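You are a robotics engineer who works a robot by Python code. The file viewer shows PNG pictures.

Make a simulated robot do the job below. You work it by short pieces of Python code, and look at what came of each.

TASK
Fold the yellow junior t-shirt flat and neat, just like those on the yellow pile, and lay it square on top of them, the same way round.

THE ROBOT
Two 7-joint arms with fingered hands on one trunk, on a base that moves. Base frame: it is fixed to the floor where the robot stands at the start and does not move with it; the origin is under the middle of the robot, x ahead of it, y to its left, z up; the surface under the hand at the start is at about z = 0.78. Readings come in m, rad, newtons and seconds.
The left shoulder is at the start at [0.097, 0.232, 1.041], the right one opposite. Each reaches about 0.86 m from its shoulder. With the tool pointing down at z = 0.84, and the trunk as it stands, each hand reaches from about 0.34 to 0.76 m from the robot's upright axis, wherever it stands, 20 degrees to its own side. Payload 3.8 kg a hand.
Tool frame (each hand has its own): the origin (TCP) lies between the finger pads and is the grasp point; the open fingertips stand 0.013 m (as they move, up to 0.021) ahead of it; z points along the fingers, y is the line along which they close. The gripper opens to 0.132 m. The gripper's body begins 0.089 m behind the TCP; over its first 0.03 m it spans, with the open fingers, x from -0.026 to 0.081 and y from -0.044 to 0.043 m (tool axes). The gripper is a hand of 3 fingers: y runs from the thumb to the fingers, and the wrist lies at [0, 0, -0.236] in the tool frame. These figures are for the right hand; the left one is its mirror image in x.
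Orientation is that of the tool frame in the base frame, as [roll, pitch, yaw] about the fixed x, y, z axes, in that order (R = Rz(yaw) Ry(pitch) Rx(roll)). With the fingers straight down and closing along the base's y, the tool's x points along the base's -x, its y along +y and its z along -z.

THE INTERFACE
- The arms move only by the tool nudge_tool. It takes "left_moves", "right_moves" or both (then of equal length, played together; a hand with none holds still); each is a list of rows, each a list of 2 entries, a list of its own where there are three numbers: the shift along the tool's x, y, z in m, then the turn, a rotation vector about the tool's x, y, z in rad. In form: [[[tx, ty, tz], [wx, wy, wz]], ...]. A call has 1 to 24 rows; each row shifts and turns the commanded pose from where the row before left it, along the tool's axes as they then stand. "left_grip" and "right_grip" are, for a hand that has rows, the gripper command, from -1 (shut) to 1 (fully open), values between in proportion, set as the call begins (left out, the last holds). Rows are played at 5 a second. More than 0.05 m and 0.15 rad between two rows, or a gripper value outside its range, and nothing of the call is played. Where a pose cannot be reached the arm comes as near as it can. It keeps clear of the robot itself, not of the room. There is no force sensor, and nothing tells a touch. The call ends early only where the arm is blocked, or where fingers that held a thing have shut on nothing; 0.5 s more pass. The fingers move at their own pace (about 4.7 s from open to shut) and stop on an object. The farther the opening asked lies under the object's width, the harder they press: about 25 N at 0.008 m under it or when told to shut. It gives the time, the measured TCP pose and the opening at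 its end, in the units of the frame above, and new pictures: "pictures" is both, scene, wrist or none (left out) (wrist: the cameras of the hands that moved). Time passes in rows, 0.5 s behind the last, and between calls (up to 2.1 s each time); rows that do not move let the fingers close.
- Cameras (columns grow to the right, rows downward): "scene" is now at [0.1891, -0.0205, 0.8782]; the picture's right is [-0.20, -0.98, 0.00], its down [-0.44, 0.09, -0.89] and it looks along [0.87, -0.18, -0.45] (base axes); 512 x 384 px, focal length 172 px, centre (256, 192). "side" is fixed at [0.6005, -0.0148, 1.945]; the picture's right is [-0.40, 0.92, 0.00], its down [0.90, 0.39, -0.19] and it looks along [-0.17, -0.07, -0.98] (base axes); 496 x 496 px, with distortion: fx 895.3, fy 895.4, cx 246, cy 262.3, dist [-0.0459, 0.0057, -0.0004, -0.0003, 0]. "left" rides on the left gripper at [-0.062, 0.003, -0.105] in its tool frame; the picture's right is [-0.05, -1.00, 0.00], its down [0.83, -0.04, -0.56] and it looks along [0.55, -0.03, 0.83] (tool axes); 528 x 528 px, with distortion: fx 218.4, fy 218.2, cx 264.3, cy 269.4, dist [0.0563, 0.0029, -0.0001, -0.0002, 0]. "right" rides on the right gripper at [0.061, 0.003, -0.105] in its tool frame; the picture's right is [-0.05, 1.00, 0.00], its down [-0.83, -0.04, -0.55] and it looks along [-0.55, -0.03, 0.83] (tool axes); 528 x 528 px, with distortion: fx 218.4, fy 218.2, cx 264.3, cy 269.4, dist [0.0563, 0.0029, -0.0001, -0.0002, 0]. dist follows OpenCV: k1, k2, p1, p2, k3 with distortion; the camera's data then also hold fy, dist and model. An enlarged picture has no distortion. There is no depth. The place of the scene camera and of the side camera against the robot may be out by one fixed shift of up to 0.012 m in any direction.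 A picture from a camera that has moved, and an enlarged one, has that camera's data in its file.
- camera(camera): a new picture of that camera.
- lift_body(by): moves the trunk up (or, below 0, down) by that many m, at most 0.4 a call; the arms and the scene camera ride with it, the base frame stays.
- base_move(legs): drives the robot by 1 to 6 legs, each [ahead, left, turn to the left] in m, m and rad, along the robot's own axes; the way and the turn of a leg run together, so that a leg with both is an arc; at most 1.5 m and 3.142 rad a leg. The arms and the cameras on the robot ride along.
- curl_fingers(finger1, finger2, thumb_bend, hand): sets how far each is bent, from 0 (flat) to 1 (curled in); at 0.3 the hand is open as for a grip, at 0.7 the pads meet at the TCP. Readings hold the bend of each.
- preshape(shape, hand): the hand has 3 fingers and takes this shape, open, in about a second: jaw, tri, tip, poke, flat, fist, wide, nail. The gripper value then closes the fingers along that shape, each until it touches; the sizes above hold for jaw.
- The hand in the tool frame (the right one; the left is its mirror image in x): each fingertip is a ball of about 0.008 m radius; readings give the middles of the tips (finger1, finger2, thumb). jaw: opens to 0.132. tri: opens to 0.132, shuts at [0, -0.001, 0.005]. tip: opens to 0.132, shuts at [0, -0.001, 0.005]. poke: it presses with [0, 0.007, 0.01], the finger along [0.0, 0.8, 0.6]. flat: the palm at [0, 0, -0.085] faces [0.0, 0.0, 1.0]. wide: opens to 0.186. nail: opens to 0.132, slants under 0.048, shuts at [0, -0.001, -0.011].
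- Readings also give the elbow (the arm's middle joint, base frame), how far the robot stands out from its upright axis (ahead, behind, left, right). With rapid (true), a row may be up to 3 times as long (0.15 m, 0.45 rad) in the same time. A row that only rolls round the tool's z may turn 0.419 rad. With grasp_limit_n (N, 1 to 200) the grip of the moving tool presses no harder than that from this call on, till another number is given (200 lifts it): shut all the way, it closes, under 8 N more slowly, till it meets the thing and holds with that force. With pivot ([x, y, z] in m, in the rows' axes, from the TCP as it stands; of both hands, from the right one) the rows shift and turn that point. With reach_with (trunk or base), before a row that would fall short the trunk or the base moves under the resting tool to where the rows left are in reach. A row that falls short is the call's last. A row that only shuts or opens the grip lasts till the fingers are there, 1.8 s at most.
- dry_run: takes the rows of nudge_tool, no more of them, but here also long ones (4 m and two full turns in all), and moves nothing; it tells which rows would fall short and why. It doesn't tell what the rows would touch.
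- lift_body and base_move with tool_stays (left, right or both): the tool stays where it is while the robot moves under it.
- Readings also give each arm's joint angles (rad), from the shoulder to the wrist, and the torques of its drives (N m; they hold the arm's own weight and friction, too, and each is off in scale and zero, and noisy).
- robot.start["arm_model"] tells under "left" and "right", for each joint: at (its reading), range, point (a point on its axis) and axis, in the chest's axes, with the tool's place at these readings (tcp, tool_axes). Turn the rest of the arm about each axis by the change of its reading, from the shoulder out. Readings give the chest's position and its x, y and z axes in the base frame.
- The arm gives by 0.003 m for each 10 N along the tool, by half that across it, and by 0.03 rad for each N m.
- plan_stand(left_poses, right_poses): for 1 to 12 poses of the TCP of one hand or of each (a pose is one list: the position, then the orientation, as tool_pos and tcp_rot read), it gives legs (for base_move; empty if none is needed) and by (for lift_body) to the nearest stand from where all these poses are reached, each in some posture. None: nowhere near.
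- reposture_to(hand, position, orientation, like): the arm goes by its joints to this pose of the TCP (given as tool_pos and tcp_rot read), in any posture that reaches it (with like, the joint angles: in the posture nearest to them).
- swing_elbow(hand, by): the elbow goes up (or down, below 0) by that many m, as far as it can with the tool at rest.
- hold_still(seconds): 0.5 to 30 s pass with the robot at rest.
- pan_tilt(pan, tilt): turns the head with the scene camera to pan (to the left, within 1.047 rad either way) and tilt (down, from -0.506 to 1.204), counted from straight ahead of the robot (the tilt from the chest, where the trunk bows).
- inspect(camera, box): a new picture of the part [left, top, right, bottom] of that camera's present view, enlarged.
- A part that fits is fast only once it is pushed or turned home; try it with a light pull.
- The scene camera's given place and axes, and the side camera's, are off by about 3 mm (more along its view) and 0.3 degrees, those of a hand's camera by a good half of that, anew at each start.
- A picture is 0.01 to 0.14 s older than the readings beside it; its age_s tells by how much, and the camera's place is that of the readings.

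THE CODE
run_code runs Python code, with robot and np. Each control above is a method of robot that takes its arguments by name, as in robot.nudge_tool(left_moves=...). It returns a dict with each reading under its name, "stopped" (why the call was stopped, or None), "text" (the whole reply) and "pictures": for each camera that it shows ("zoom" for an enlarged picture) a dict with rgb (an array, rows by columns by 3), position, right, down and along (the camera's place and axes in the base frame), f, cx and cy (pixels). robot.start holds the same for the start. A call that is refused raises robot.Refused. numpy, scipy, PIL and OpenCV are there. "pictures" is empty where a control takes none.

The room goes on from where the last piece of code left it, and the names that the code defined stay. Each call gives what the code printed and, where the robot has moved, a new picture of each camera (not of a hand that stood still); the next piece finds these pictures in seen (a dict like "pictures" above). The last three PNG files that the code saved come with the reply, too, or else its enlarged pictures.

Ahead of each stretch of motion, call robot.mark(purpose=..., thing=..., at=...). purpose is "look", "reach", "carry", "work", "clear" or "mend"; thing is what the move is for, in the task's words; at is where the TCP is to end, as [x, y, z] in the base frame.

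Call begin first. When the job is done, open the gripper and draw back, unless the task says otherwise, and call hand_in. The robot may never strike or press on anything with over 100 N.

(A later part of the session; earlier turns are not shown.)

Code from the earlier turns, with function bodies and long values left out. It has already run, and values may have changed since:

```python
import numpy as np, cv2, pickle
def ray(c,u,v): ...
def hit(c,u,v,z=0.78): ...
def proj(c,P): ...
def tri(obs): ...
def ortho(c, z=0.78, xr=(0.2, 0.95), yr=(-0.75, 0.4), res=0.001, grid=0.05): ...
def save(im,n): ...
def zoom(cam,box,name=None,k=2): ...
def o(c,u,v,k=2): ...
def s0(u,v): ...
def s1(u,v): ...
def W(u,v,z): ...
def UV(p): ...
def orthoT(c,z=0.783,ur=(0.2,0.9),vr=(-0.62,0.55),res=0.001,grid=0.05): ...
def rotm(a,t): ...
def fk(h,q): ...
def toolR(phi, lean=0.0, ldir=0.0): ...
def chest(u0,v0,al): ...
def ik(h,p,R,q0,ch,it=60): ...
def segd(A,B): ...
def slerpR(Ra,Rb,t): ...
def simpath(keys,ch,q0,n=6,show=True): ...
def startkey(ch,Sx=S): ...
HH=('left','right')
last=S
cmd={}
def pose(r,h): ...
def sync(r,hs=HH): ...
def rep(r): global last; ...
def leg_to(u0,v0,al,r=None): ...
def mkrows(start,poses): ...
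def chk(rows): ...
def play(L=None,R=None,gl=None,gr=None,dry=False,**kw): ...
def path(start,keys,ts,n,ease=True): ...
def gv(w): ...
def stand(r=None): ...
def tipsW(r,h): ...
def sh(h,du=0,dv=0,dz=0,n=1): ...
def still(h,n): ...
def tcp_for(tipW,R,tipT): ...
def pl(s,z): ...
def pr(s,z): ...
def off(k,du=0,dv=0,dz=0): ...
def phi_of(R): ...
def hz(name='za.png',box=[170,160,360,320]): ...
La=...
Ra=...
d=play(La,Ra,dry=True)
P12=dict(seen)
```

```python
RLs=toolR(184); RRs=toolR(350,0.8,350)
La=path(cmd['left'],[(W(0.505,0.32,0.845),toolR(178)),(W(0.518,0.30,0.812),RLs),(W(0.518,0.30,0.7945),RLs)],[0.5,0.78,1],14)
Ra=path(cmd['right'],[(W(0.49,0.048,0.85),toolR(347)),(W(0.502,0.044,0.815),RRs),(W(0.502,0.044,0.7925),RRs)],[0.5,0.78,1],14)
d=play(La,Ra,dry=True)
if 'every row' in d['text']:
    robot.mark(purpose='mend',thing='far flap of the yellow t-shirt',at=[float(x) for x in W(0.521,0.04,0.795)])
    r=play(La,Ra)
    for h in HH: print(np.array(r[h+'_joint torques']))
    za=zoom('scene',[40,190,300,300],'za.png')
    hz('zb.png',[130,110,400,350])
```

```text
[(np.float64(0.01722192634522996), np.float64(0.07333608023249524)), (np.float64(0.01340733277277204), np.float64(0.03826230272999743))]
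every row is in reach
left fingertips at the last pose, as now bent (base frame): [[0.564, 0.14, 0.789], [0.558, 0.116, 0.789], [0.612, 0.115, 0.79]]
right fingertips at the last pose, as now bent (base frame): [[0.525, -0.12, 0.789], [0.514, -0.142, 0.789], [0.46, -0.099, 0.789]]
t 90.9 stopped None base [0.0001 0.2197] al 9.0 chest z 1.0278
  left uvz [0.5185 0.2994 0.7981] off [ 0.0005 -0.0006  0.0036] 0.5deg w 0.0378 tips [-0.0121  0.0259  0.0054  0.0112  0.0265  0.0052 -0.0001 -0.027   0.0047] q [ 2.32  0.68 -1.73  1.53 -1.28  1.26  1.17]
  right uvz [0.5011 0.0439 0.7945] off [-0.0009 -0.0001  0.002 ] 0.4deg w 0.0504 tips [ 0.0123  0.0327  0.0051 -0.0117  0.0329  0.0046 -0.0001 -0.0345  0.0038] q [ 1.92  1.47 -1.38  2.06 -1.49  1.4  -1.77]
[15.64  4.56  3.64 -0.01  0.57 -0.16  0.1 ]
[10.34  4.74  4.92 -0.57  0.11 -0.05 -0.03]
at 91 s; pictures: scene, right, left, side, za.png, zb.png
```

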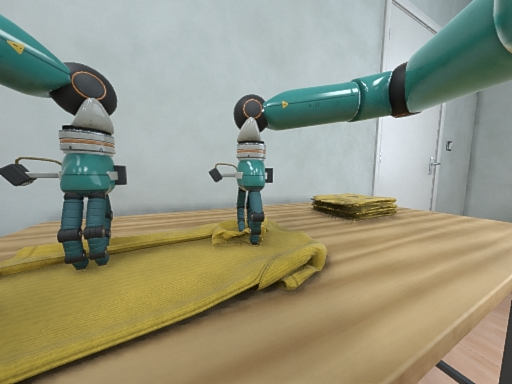

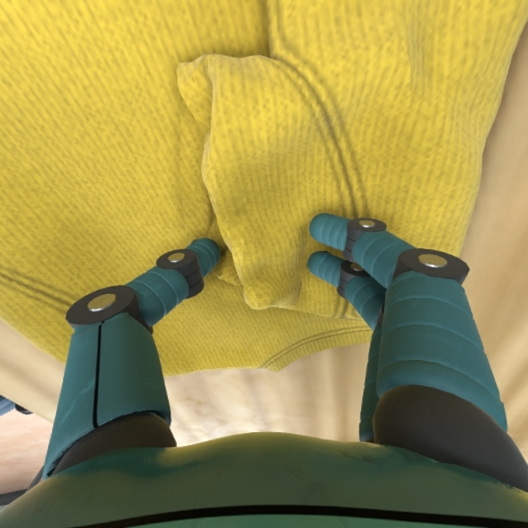

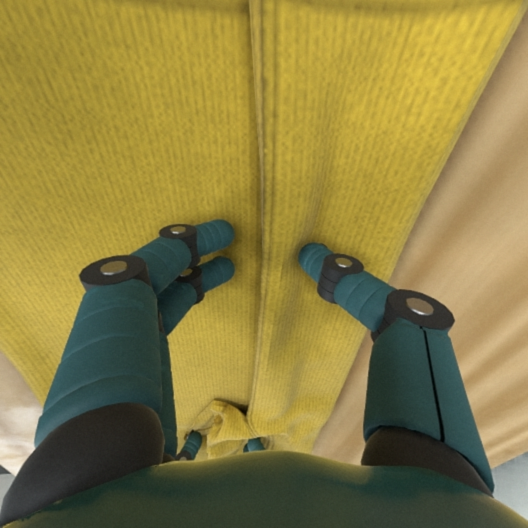

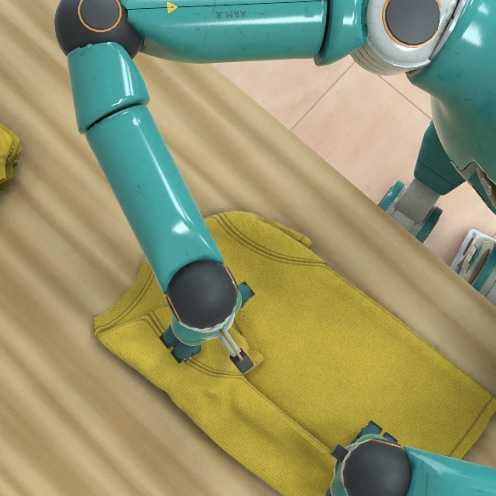

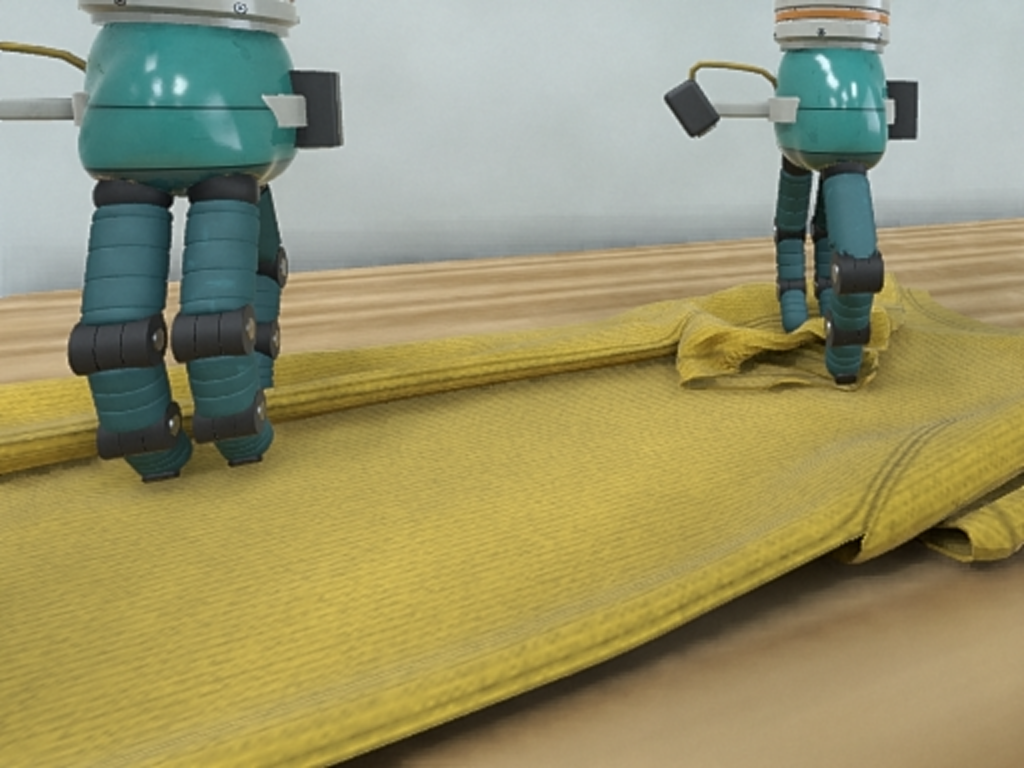

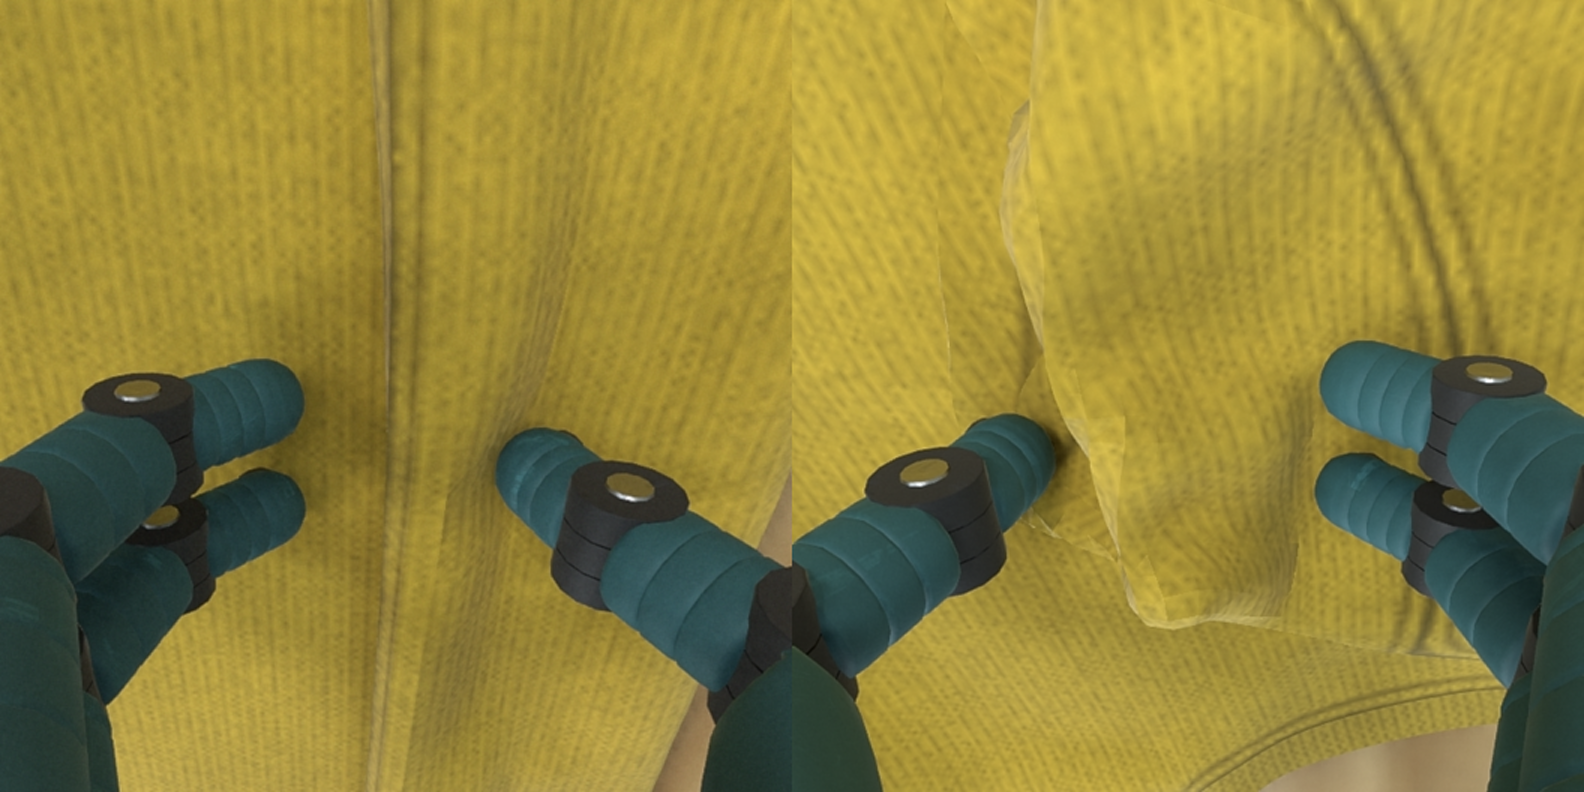

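```python
def pad(x,n): return x+[x[-1]]*(n-len(x))
La=pad(sh('left',du=0.006,dv=0.0004,n=2),4); Ra=pad(sh('right',du=0.0098,dv=-0.0017,n=4),4)
r=play(La,Ra,gl=gv(0.0498),gr=gv(0.0704))
za=zoom('scene',[40,190,300,300],'za.png')
save(orthoT(zoom('side',[0,0,496,496]),z=0.787,vr=(-0.15,0.45),ur=(0.28,0.75),res=0.0005),'zb.png')
```

```text
t 92.4 stopped None base [0.0002 0.2197] al 9.0 chest z 1.0276
  left uvz [0.5251 0.2995 0.7972] off [ 0.0011 -0.0009  0.0027] 0.4deg w 0.0423 tips [-0.012   0.0288  0.0053  0.0124  0.0291  0.0033  0.0001 -0.0244  0.0022] q [ 2.32  0.67 -1.72  1.5  -1.28  1.27  1.15]
  right uvz [0.5111 0.0424 0.7933] off [-0.0007  0.0001  0.0008] 0.4deg w 0.0398 tips [ 0.0121  0.0261  0.0036 -0.0126  0.0246  0.003  -0.0005 -0.021   0.    ] q [ 1.94  1.46 -1.42  2.02 -1.48  1.4  -1.8 ]
at 93 s; pictures: scene, right, left, side, za.png, zb.png
```

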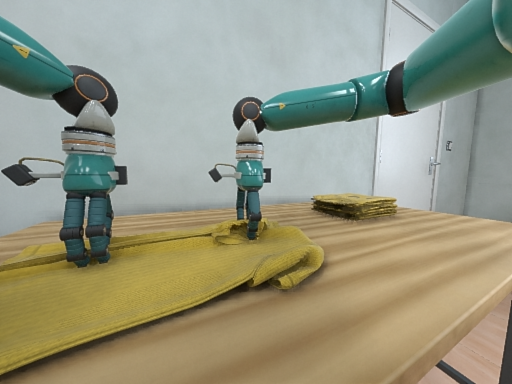

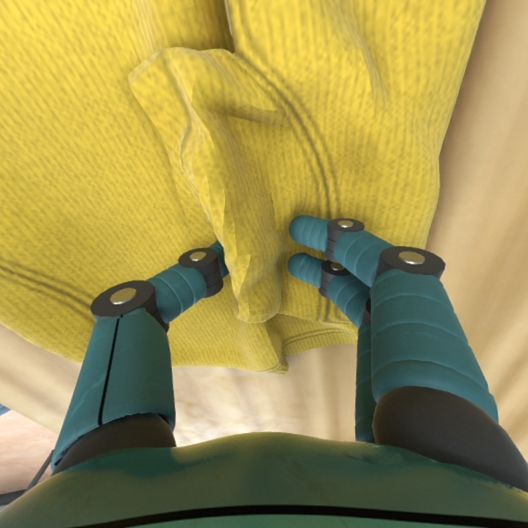

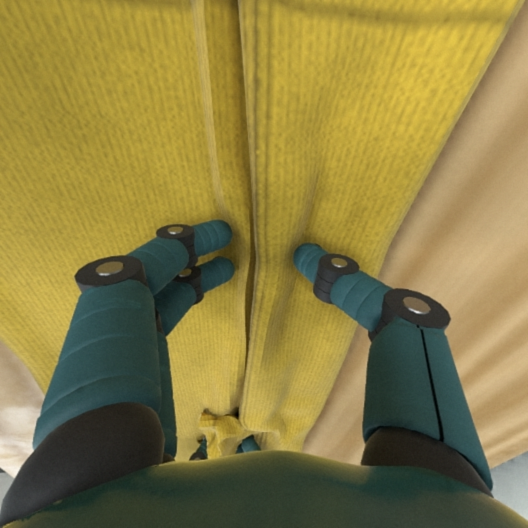

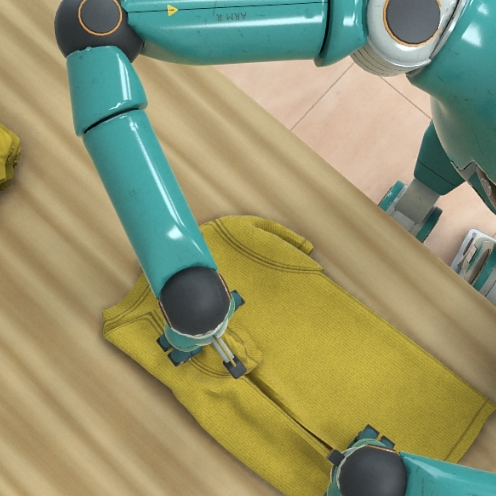

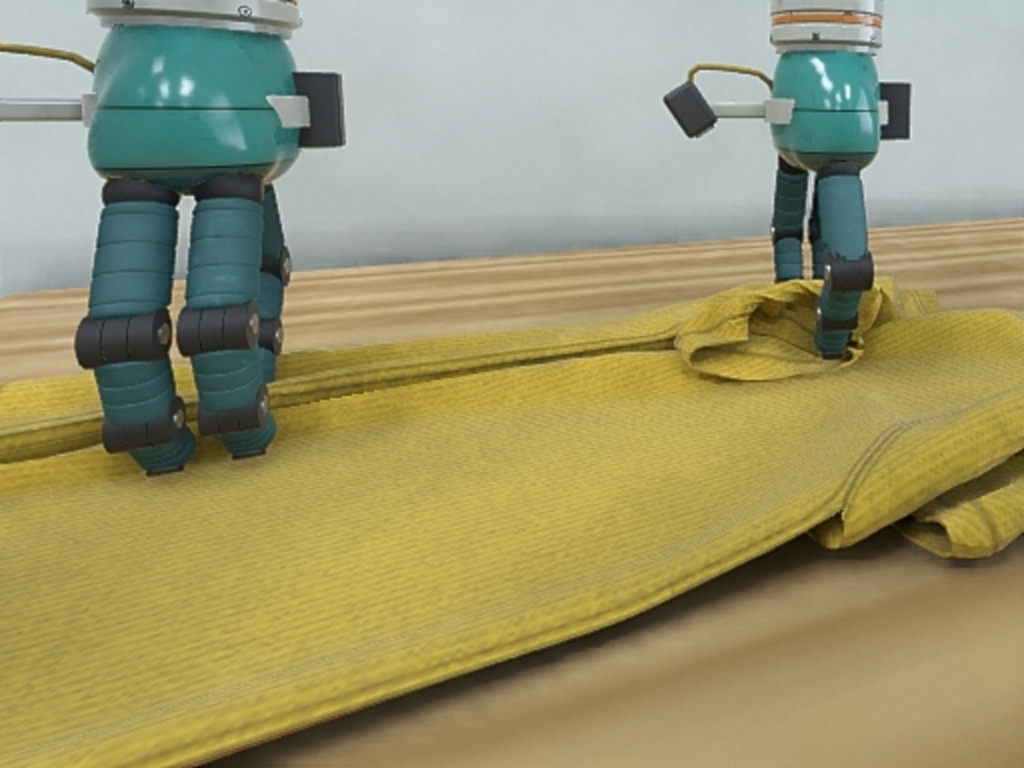

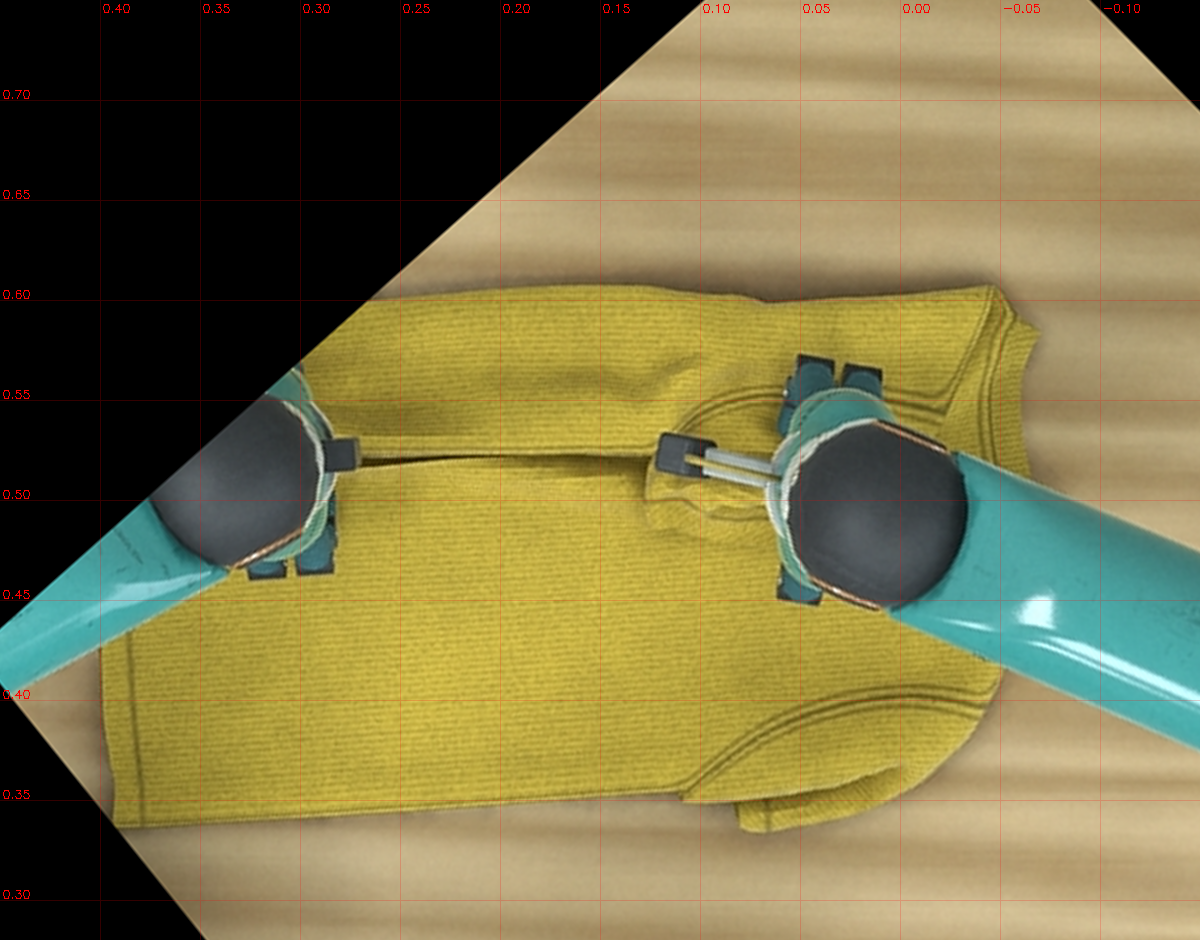

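```python
print(last['text'])
r2=robot.camera(camera='scene'); print(r2['text'][:300])
zoom('scene',[200,205,330,295],'za.png')
zoom('scene',[40,200,170,300],'zb.png')
```

```text
clock: 92.4
left_tool_pos: [0.5926, 0.1195, 0.7972]
left_tcp_rot: [-3.135, 0.0, -1.822]
left_grip_width: 0.0423
left_shape: jaw
left_bend: [0.57, 0.58, 0.58]
left_fingertips: [[-0.012, 0.0288, 0.0053], [0.0124, 0.0291, 0.0033], [0.0001, -0.0244, 0.0022]]
left_joint angles: [2.316, 0.674, -1.724, 1.499, -1.276, 1.271, 1.152]
left_joint torques: [16.29, 4.45, 4.18, -0.61, 0.49, 0.08, 0.1]
left_elbow: [0.5149, 0.398, 1.1131]
right_tool_pos: [0.4986, -0.1202, 0.7933]
right_tcp_rot: [3.133, 0.002, 1.072]
right_grip_width: 0.0398
right_shape: jaw
right_bend: [0.6, 0.6, 0.59]
right_fingertips: [[0.0121, 0.0261, 0.0036], [-0.0126, 0.0246, 0.003], [-0.0005, -0.021, 0.0]]
right_joint angles: [1.943, 1.456, -1.417, 2.023, -1.485, 1.396, -1.798]
right_joint torques: [10.66, 5.34, 5.7, -0.56, -0.06, -0.12, 0.0]
right_elbow: [0.28, -0.318, 1.0792]
left joints allow a turn about the tool's z of: [4.189, -2.269]
right joints allow a turn about the tool's z of: [4.712, -1.222]
trunk travel left (down, up): [-0.327, 0.154]
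robot x, y, heading: [0.0692, 0.2085, -0.163]
stands out: [0.6, 0.28, 0.33, 0.56]
chest position: [0.1174, 0.2015, 1.0276]
chest axes: [[0.8484, -0.1375, -0.5113], [0.16, 0.9871, 0.0], [0.5047, -0.0818, 0.8594]]
head pan, tilt: [-0.6, 0.099]
taken
at 93 s; pictures: za.png, zb.png
```

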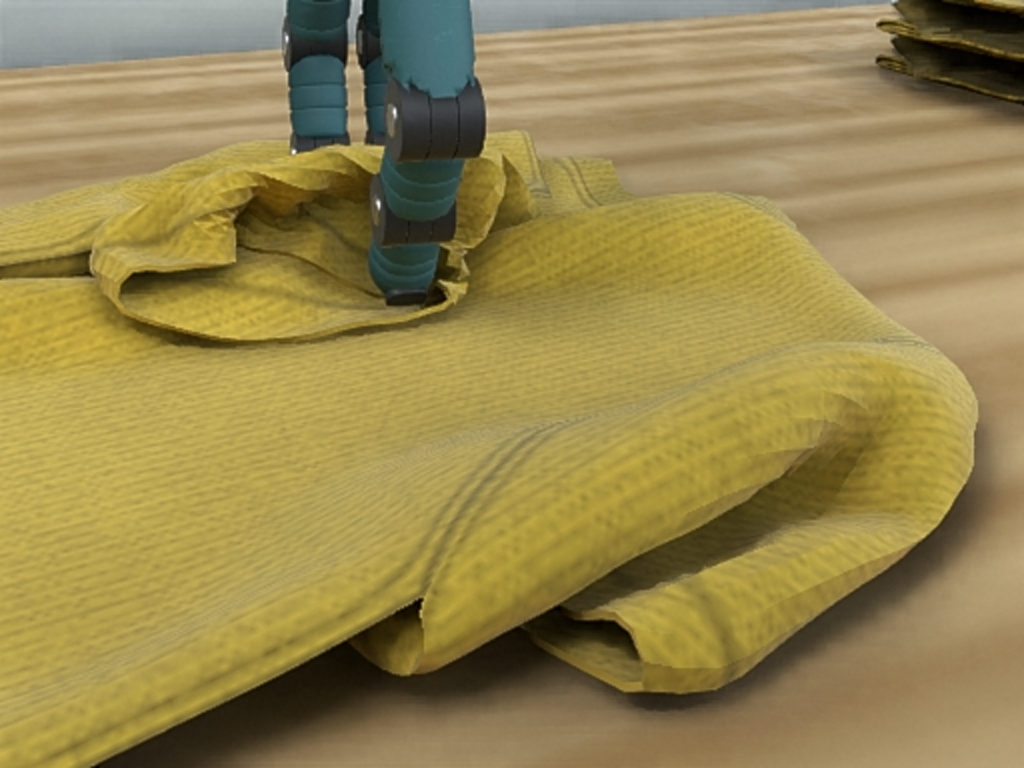

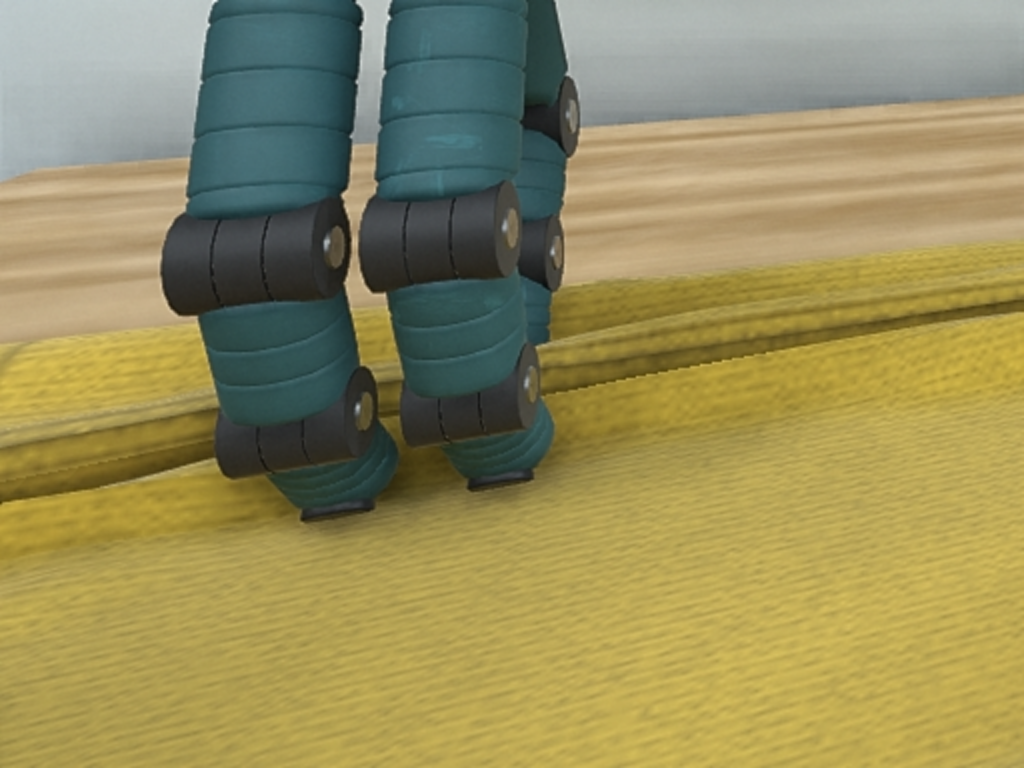

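```python
r=play(sh('left',dz=0.006,n=6),sh('right',dz=0.006,n=6))
za=zoom('scene',[40,190,330,300],'za.png')
save(orthoT(zoom('side',[0,0,496,496]),z=0.787,vr=(-0.15,0.45),ur=(0.28,0.75),res=0.0005),'zb.png')
```

```text
t 94.5 stopped None base [0.0001 0.2197] al 9.0 chest z 1.0276
  left uvz [0.5238 0.2998 0.8004] off [-0.0002 -0.0006 -0.0001] 0.1deg w 0.0344 tips [-0.0119  0.0271  0.005   0.0119  0.0276  0.005   0.     -0.0255  0.0046] q [ 2.32  0.67 -1.72  1.5  -1.27  1.28  1.15]
  right uvz [0.5109 0.0419 0.7989] off [-0.0009 -0.0004  0.0004] 0.4deg w 0.0288 tips [ 0.0115  0.0222  0.0053 -0.0132  0.0212  0.0044 -0.0004 -0.0223  0.0045] q [ 1.95  1.46 -1.41  2.02 -1.48  1.41 -1.8 ]
at 95 s; pictures: scene, right, left, side, za.png, zb.png
```

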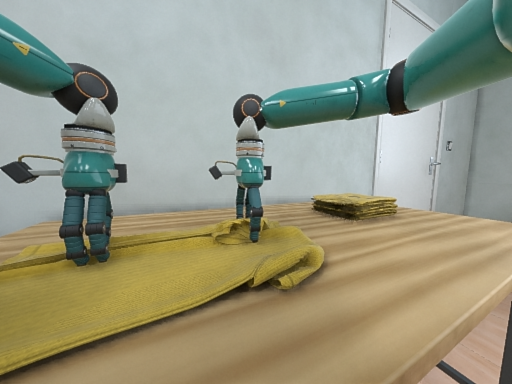

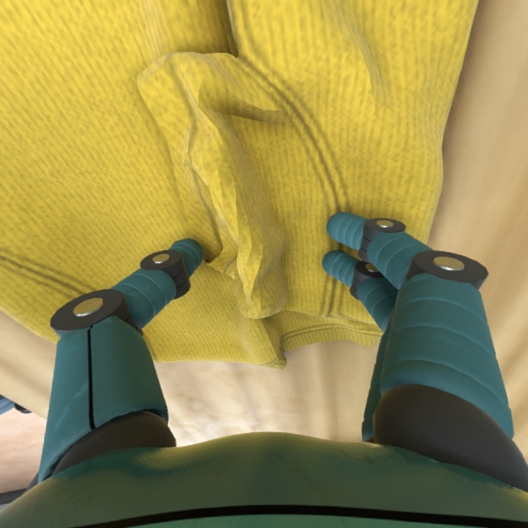

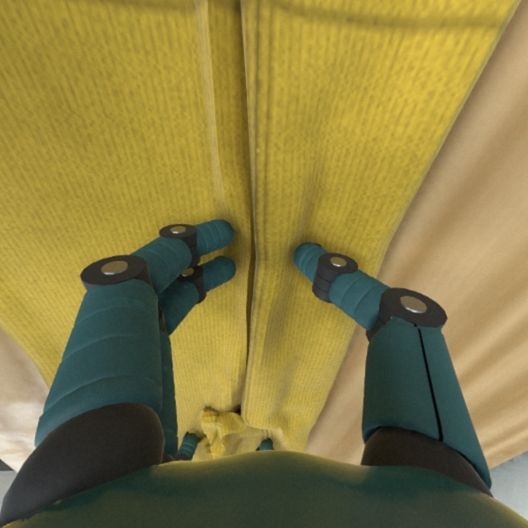

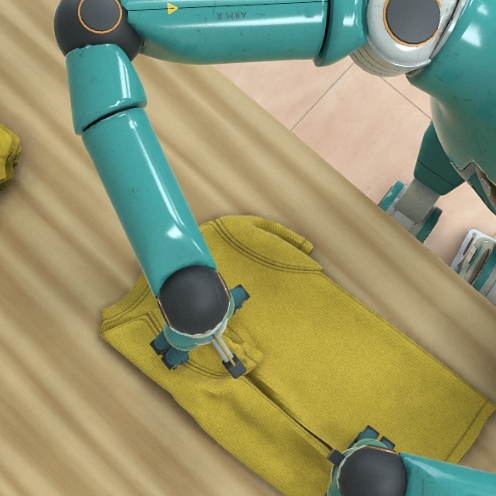

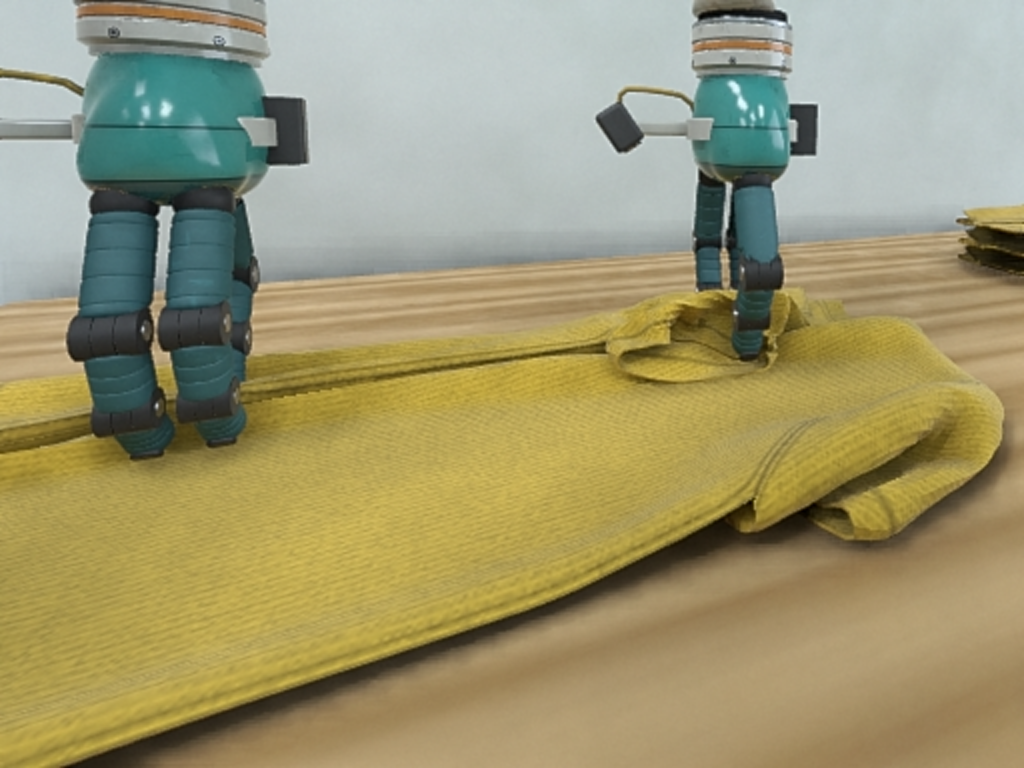

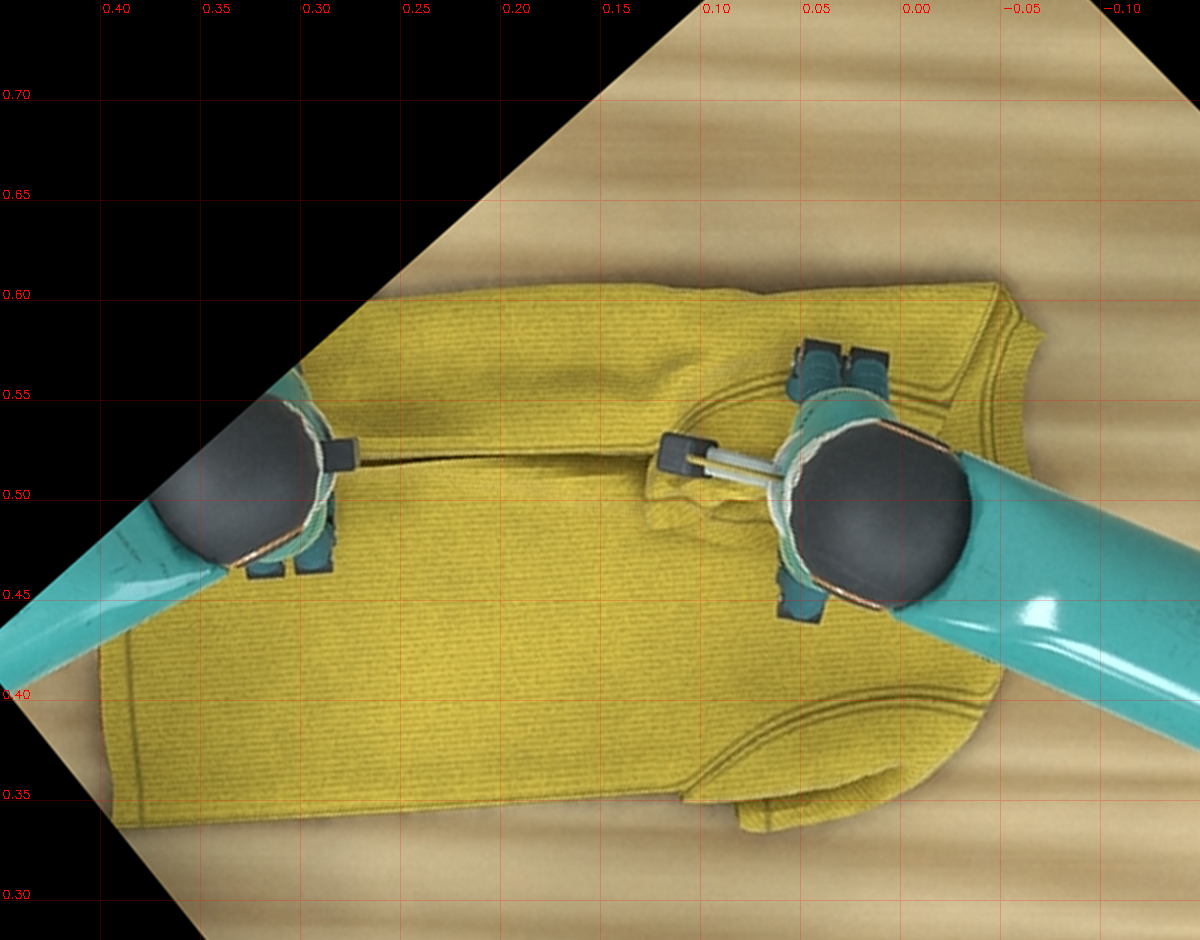

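```python
P13=dict(seen)
save(np.concatenate([orthoT(zoom('right',[100,20,460,380],'zb.png'),z=0.785,ur=(0.42,0.66),vr=(-0.08,0.17),res=0.0003,grid=0.02)],1),'za.png')
RH=toolR(170,22,-75); RS=toolR(355,14,100)
La=path(cmd['left'],[(W(0.52,0.29,0.83),toolR(183)),(W(0.48,0.13,0.84),toolR(175,16,-75)),(W(0.465,0.06,0.82),RH)],[0.2,0.7,1],18)
Ra=path(cmd['right'],[(W(0.515,0.04,0.835),toolR(350)),(W(0.54,0.028,0.835),toolR(353,10,100)),(W(0.545,0.025,0.82),RS)],[0.3,0.7,1],18)
d=play(La+[(W(0.465,0.06,0.795),RH)]*2,Ra+[(W(0.545,0.025,0.793),RS),(W(0.605,0.015,0.793),RS)],dry=True)
```

```text
[(np.float64(0.029142128508793885), np.float64(0.044423972447465716)), (np.float64(0.060827625302982094), np.float64(0.032426717618644484))]
every row is in reach
left fingertips at the last pose, as now bent (base frame): [[0.442, -0.07, 0.781], [0.432, -0.09, 0.79], [0.481, -0.102, 0.794]]
right fingertips at the last pose, as now bent (base frame): [[0.622, -0.18, 0.789], [0.613, -0.201, 0.783], [0.538, -0.157, 0.793]]
at 95 s; pictures: scene, side, zb.png, za.png
```

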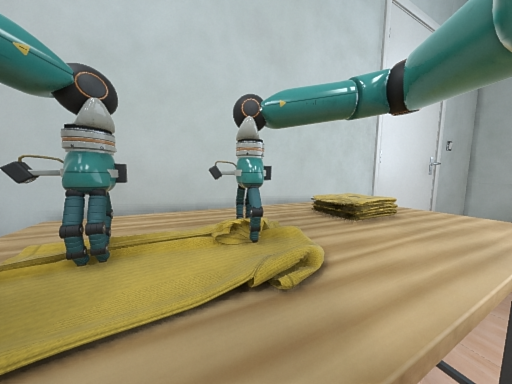

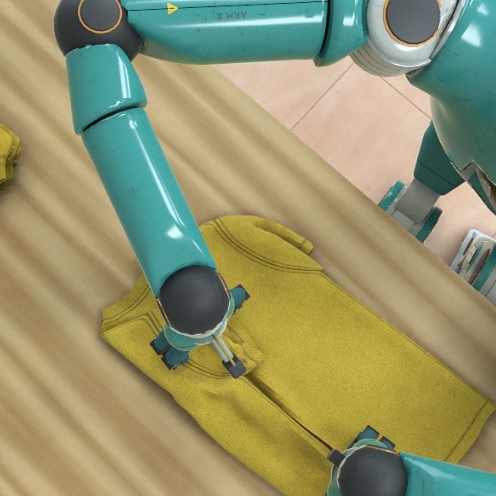

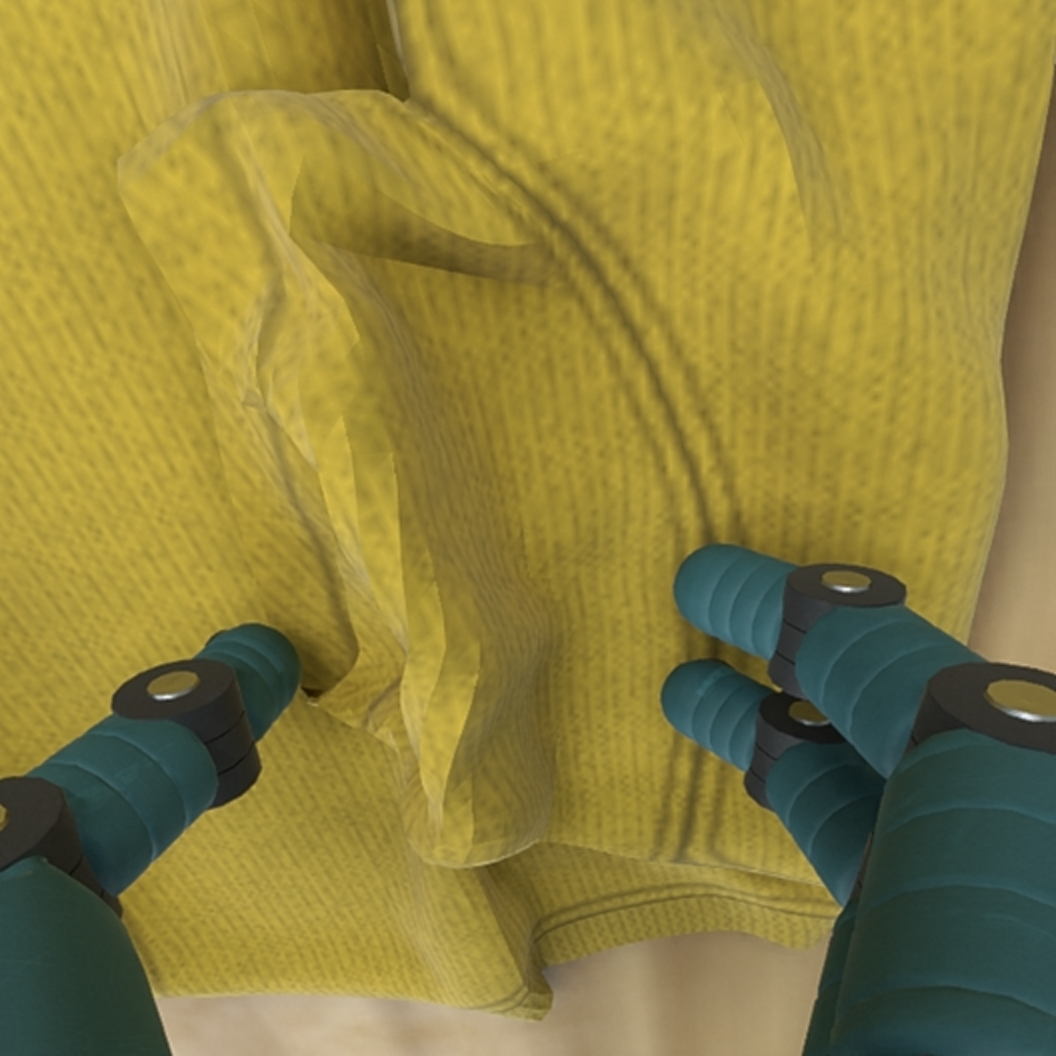

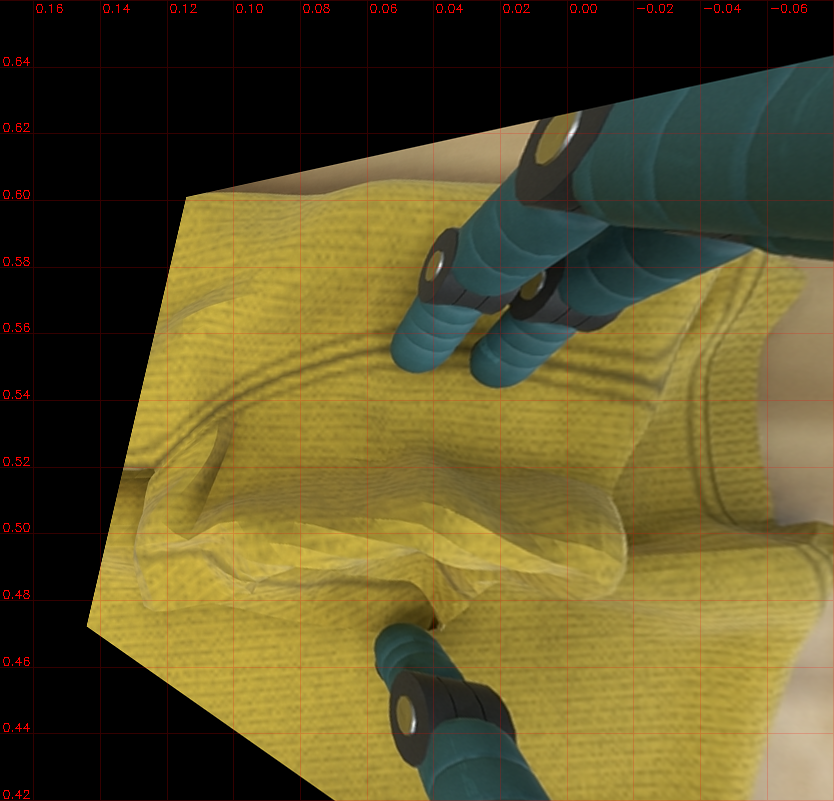

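```python
RH=toolR(88,20,-92); RS=toolR(270,15,90)
La=path(cmd['left'],[(W(0.52,0.295,0.83),toolR(178)),(W(0.485,0.17,0.845),toolR(120,12,-92)),(W(0.464,0.056,0.812),RH)],[0.18,0.62,1],22)
Ra=path(cmd['right'],[(W(0.512,0.04,0.84),toolR(342)),(W(0.535,0.028,0.842),toolR(295,10,90)),(W(0.541,0.03,0.815),RS)],[0.25,0.65,1],22)
d=play(La+[(W(0.464,0.056,0.795),RH)]*2,Ra+[(W(0.541,0.03,0.793),RS),(W(0.60,0.02,0.793),RS)],dry=True)
if 'every row' in d['text']:
    robot.mark(purpose='mend',thing='far sleeve of the yellow t-shirt',at=[float(x) for x in W(0.541,0.03,0.795)])
    r=play(La[:5],Ra[:5])
    r=play(La[5:],Ra[5:],gl=gv(0.002),gr=gv(0.002))
    za=zoom('scene',[150,170,330,290],'za.png')
```

```text
[(np.float64(0.021842573287665368), np.float64(0.13673861639989146)), (np.float64(0.05984145720150864), np.float64(0.12209789652375193))]
every row is in reach
left fingertips at the last pose, as now bent (base frame): [[0.477, -0.075, 0.78], [0.455, -0.068, 0.781], [0.45, -0.116, 0.799]]
right fingertips at the last pose, as now bent (base frame): [[0.575, -0.21, 0.778], [0.552, -0.202, 0.778], [0.589, -0.128, 0.801]]
t 96.7 stopped None base [0.0001 0.2197] al 9.0 chest z 1.0271
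  left uvz [0.5205 0.295  0.8296] off [ 0.0003 -0.0002 -0.    ] 0.3deg w 0.0493 tips [-0.0113  0.0332  0.0047  0.0114  0.0325  0.0054  0.     -0.0338  0.0039] q [ 2.37  0.69 -1.7   1.5  -1.22  1.32  1.05]
  right uvz [0.5116 0.041  0.8352] off [-0.0001  0.      0.001 ] 0.3deg w 0.0703 tips [ 0.0113  0.0425  0.0045 -0.0117  0.0427  0.0046  0.0001 -0.0432  0.004 ] q [ 2.    1.48 -1.36  2.01 -1.4   1.48 -1.73]
t 100.6 stopped None base [0.0001 0.2197] al 9.0 chest z 1.0256
  left uvz [0.4637 0.0551 0.8117] off [-0.0003 -0.0009 -0.0003] 0.1deg w 0.0 tips [-0.0121  0.0028  0.0056  0.0125  0.0029  0.0057 -0.0002 -0.0049  0.0034] q [ 2.24  0.27 -1.45  1.32 -1.35  1.13 -0.27]
  right uvz [0.5406 0.0301 0.8154] off [-0.0004  0.0001  0.0004] 0.2deg w 0.0 tips [ 0.0113  0.0029  0.0039 -0.012   0.003   0.0045  0.0003 -0.0057  0.0033] q [ 1.91  1.59 -1.39  1.9  -1.25  1.22 -0.71]
at 101 s; pictures: scene, right, left, side, za.png
```

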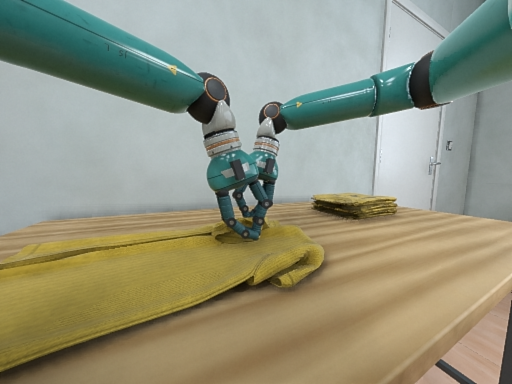

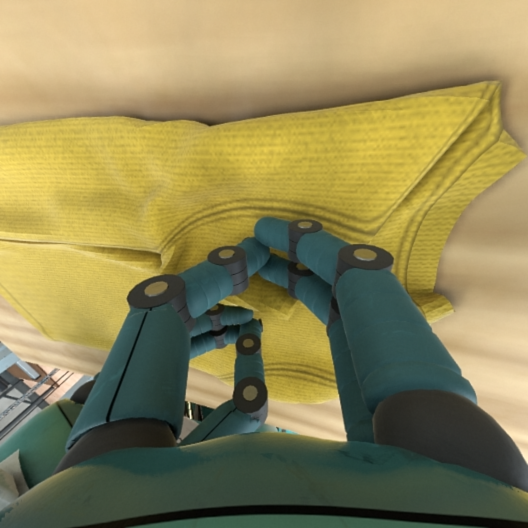

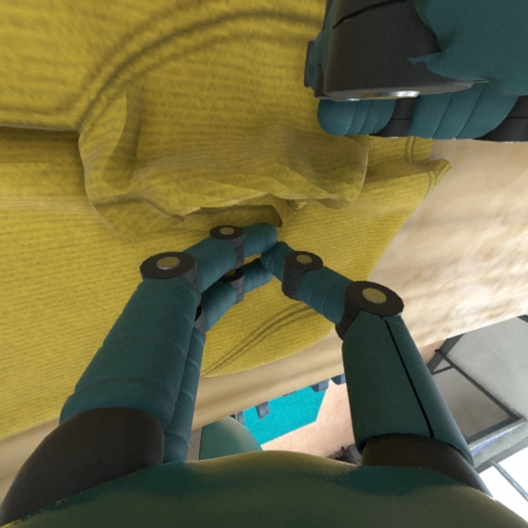

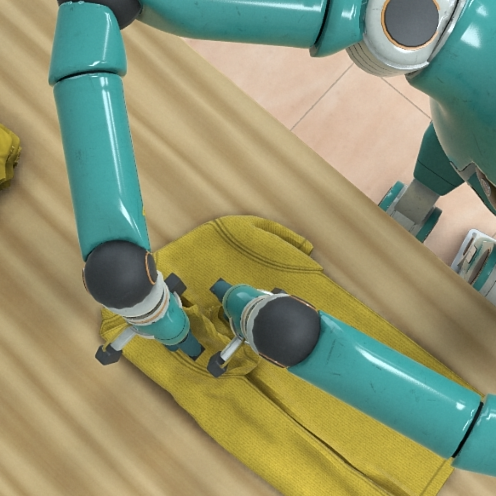

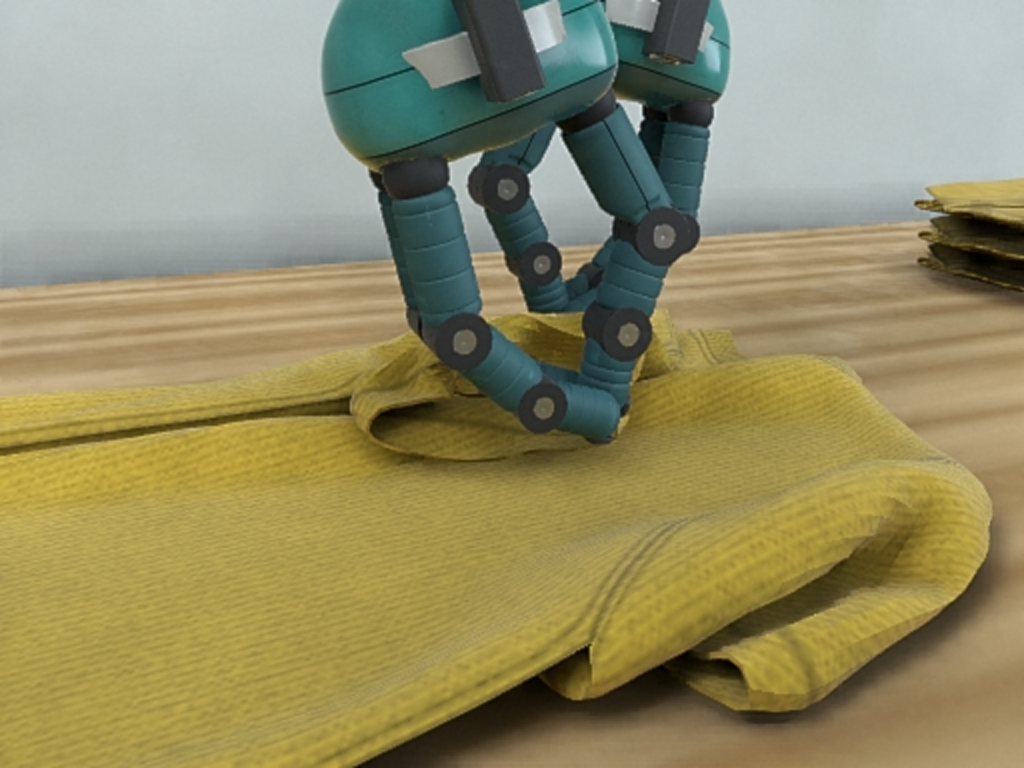

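```python
zl_=zoom('left',[70,90,400,330],'zb.png')
im=orthoT(zl_,z=0.786,ur=(0.42,0.56),vr=(-0.04,0.15),res=0.0002,grid=0.02)
for t in tipsW(last,'left'):
    u,v,_=UV(t); cv2.circle(im,(int((0.15-v)/0.0002),int((0.56-u)/0.0002)),40,(0,0,255),2)
save(im,'za.png')
```

```text
at 101 s; pictures: zb.png, za.png
```

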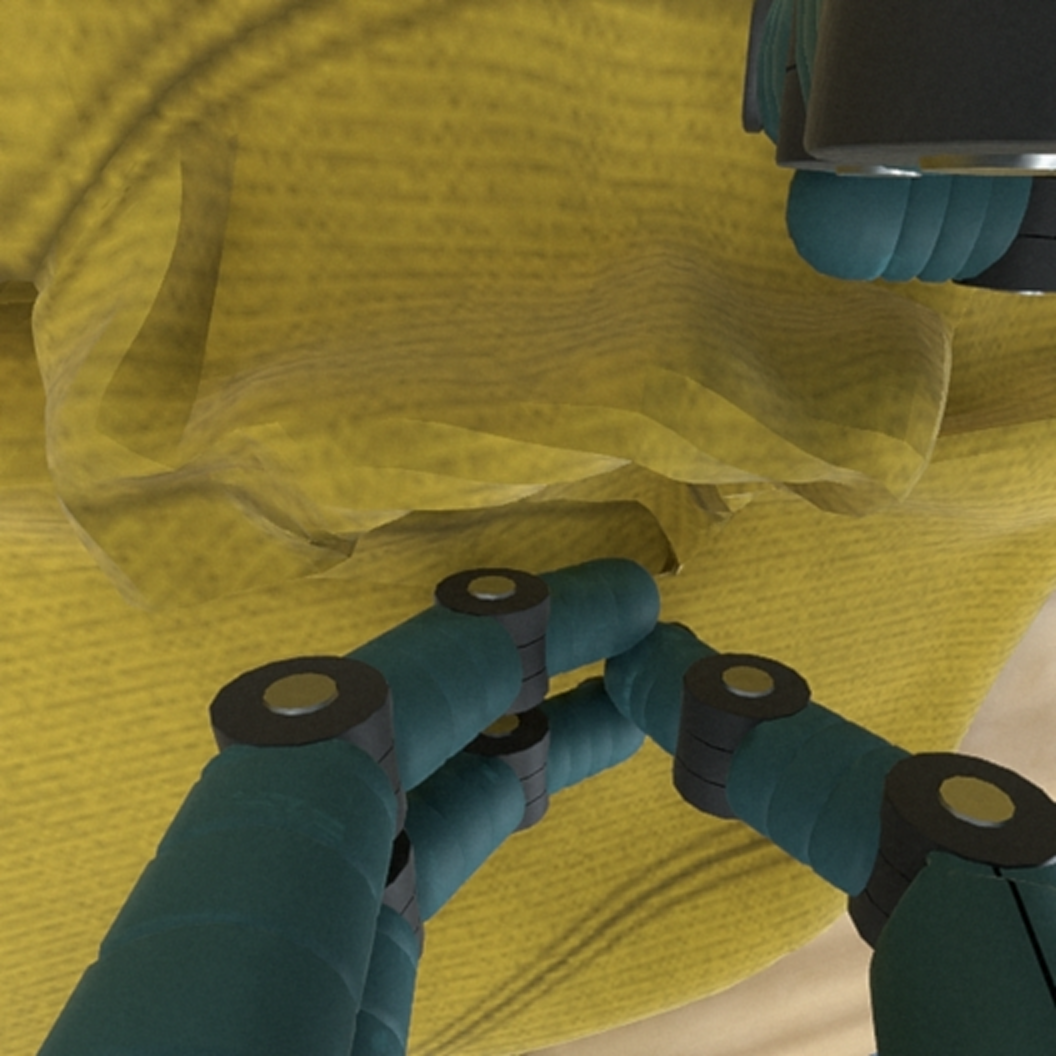

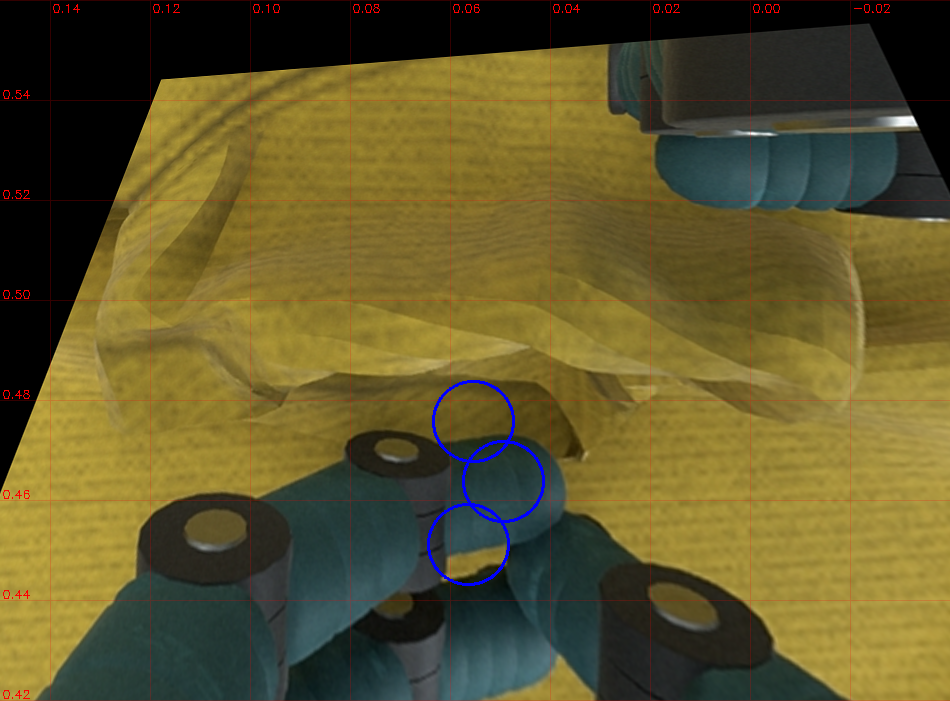

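```python
RH=toolR(88,16,-101); RS=toolR(270,13,90)
La=path(cmd['left'],[(W(0.467,0.048,0.80),RH),(W(0.467,0.048,0.7935),RH)],[0.6,1],6)
Ra=path(cmd['right'],[(W(0.542,0.03,0.80),RS),(W(0.542,0.03,0.7925),RS)],[0.6,1],6)
tq0={h:np.array(last[h+'_joint torques']) for h in HH}
r=play(La,Ra)
for h in HH: print(tq0[h],np.array(r[h+'_joint torques']))
zl_=zoom('left',[70,90,400,330],'zb.png')
```

```text
t 102.2 stopped None base [0.0001 0.2197] al 9.0 chest z 1.0281
  left uvz [0.4671 0.0481 0.7951] off [0.0001 0.0001 0.0016] 0.3deg w 0.0 tips [-0.0125 -0.0005  0.0032  0.0116 -0.0004  0.0032 -0.0002 -0.0027  0.0019] q [ 2.23  0.17 -1.46  1.16 -1.31  1.21 -0.35]
  right uvz [0.5411 0.0304 0.7934] off [-0.0009  0.0004  0.0009] 0.2deg w 0.0 tips [ 0.0115 -0.0003  0.0042 -0.0118  0.0004  0.0044 -0.0004 -0.002   0.0006] q [ 1.9   1.56 -1.44  1.89 -1.31  1.19 -0.69]
[19.    6.44  6.4  -0.18  0.21 -0.46  0.17] [17.46  5.72  4.87  0.37  0.31 -0.3   0.16]
[10.15  5.63  6.1  -0.98 -0.01 -0.31  0.03] [10.44  4.96  6.17 -0.81  0.04 -0.24 -0.03]
at 102 s; pictures: scene, right, left, side, zb.png
```

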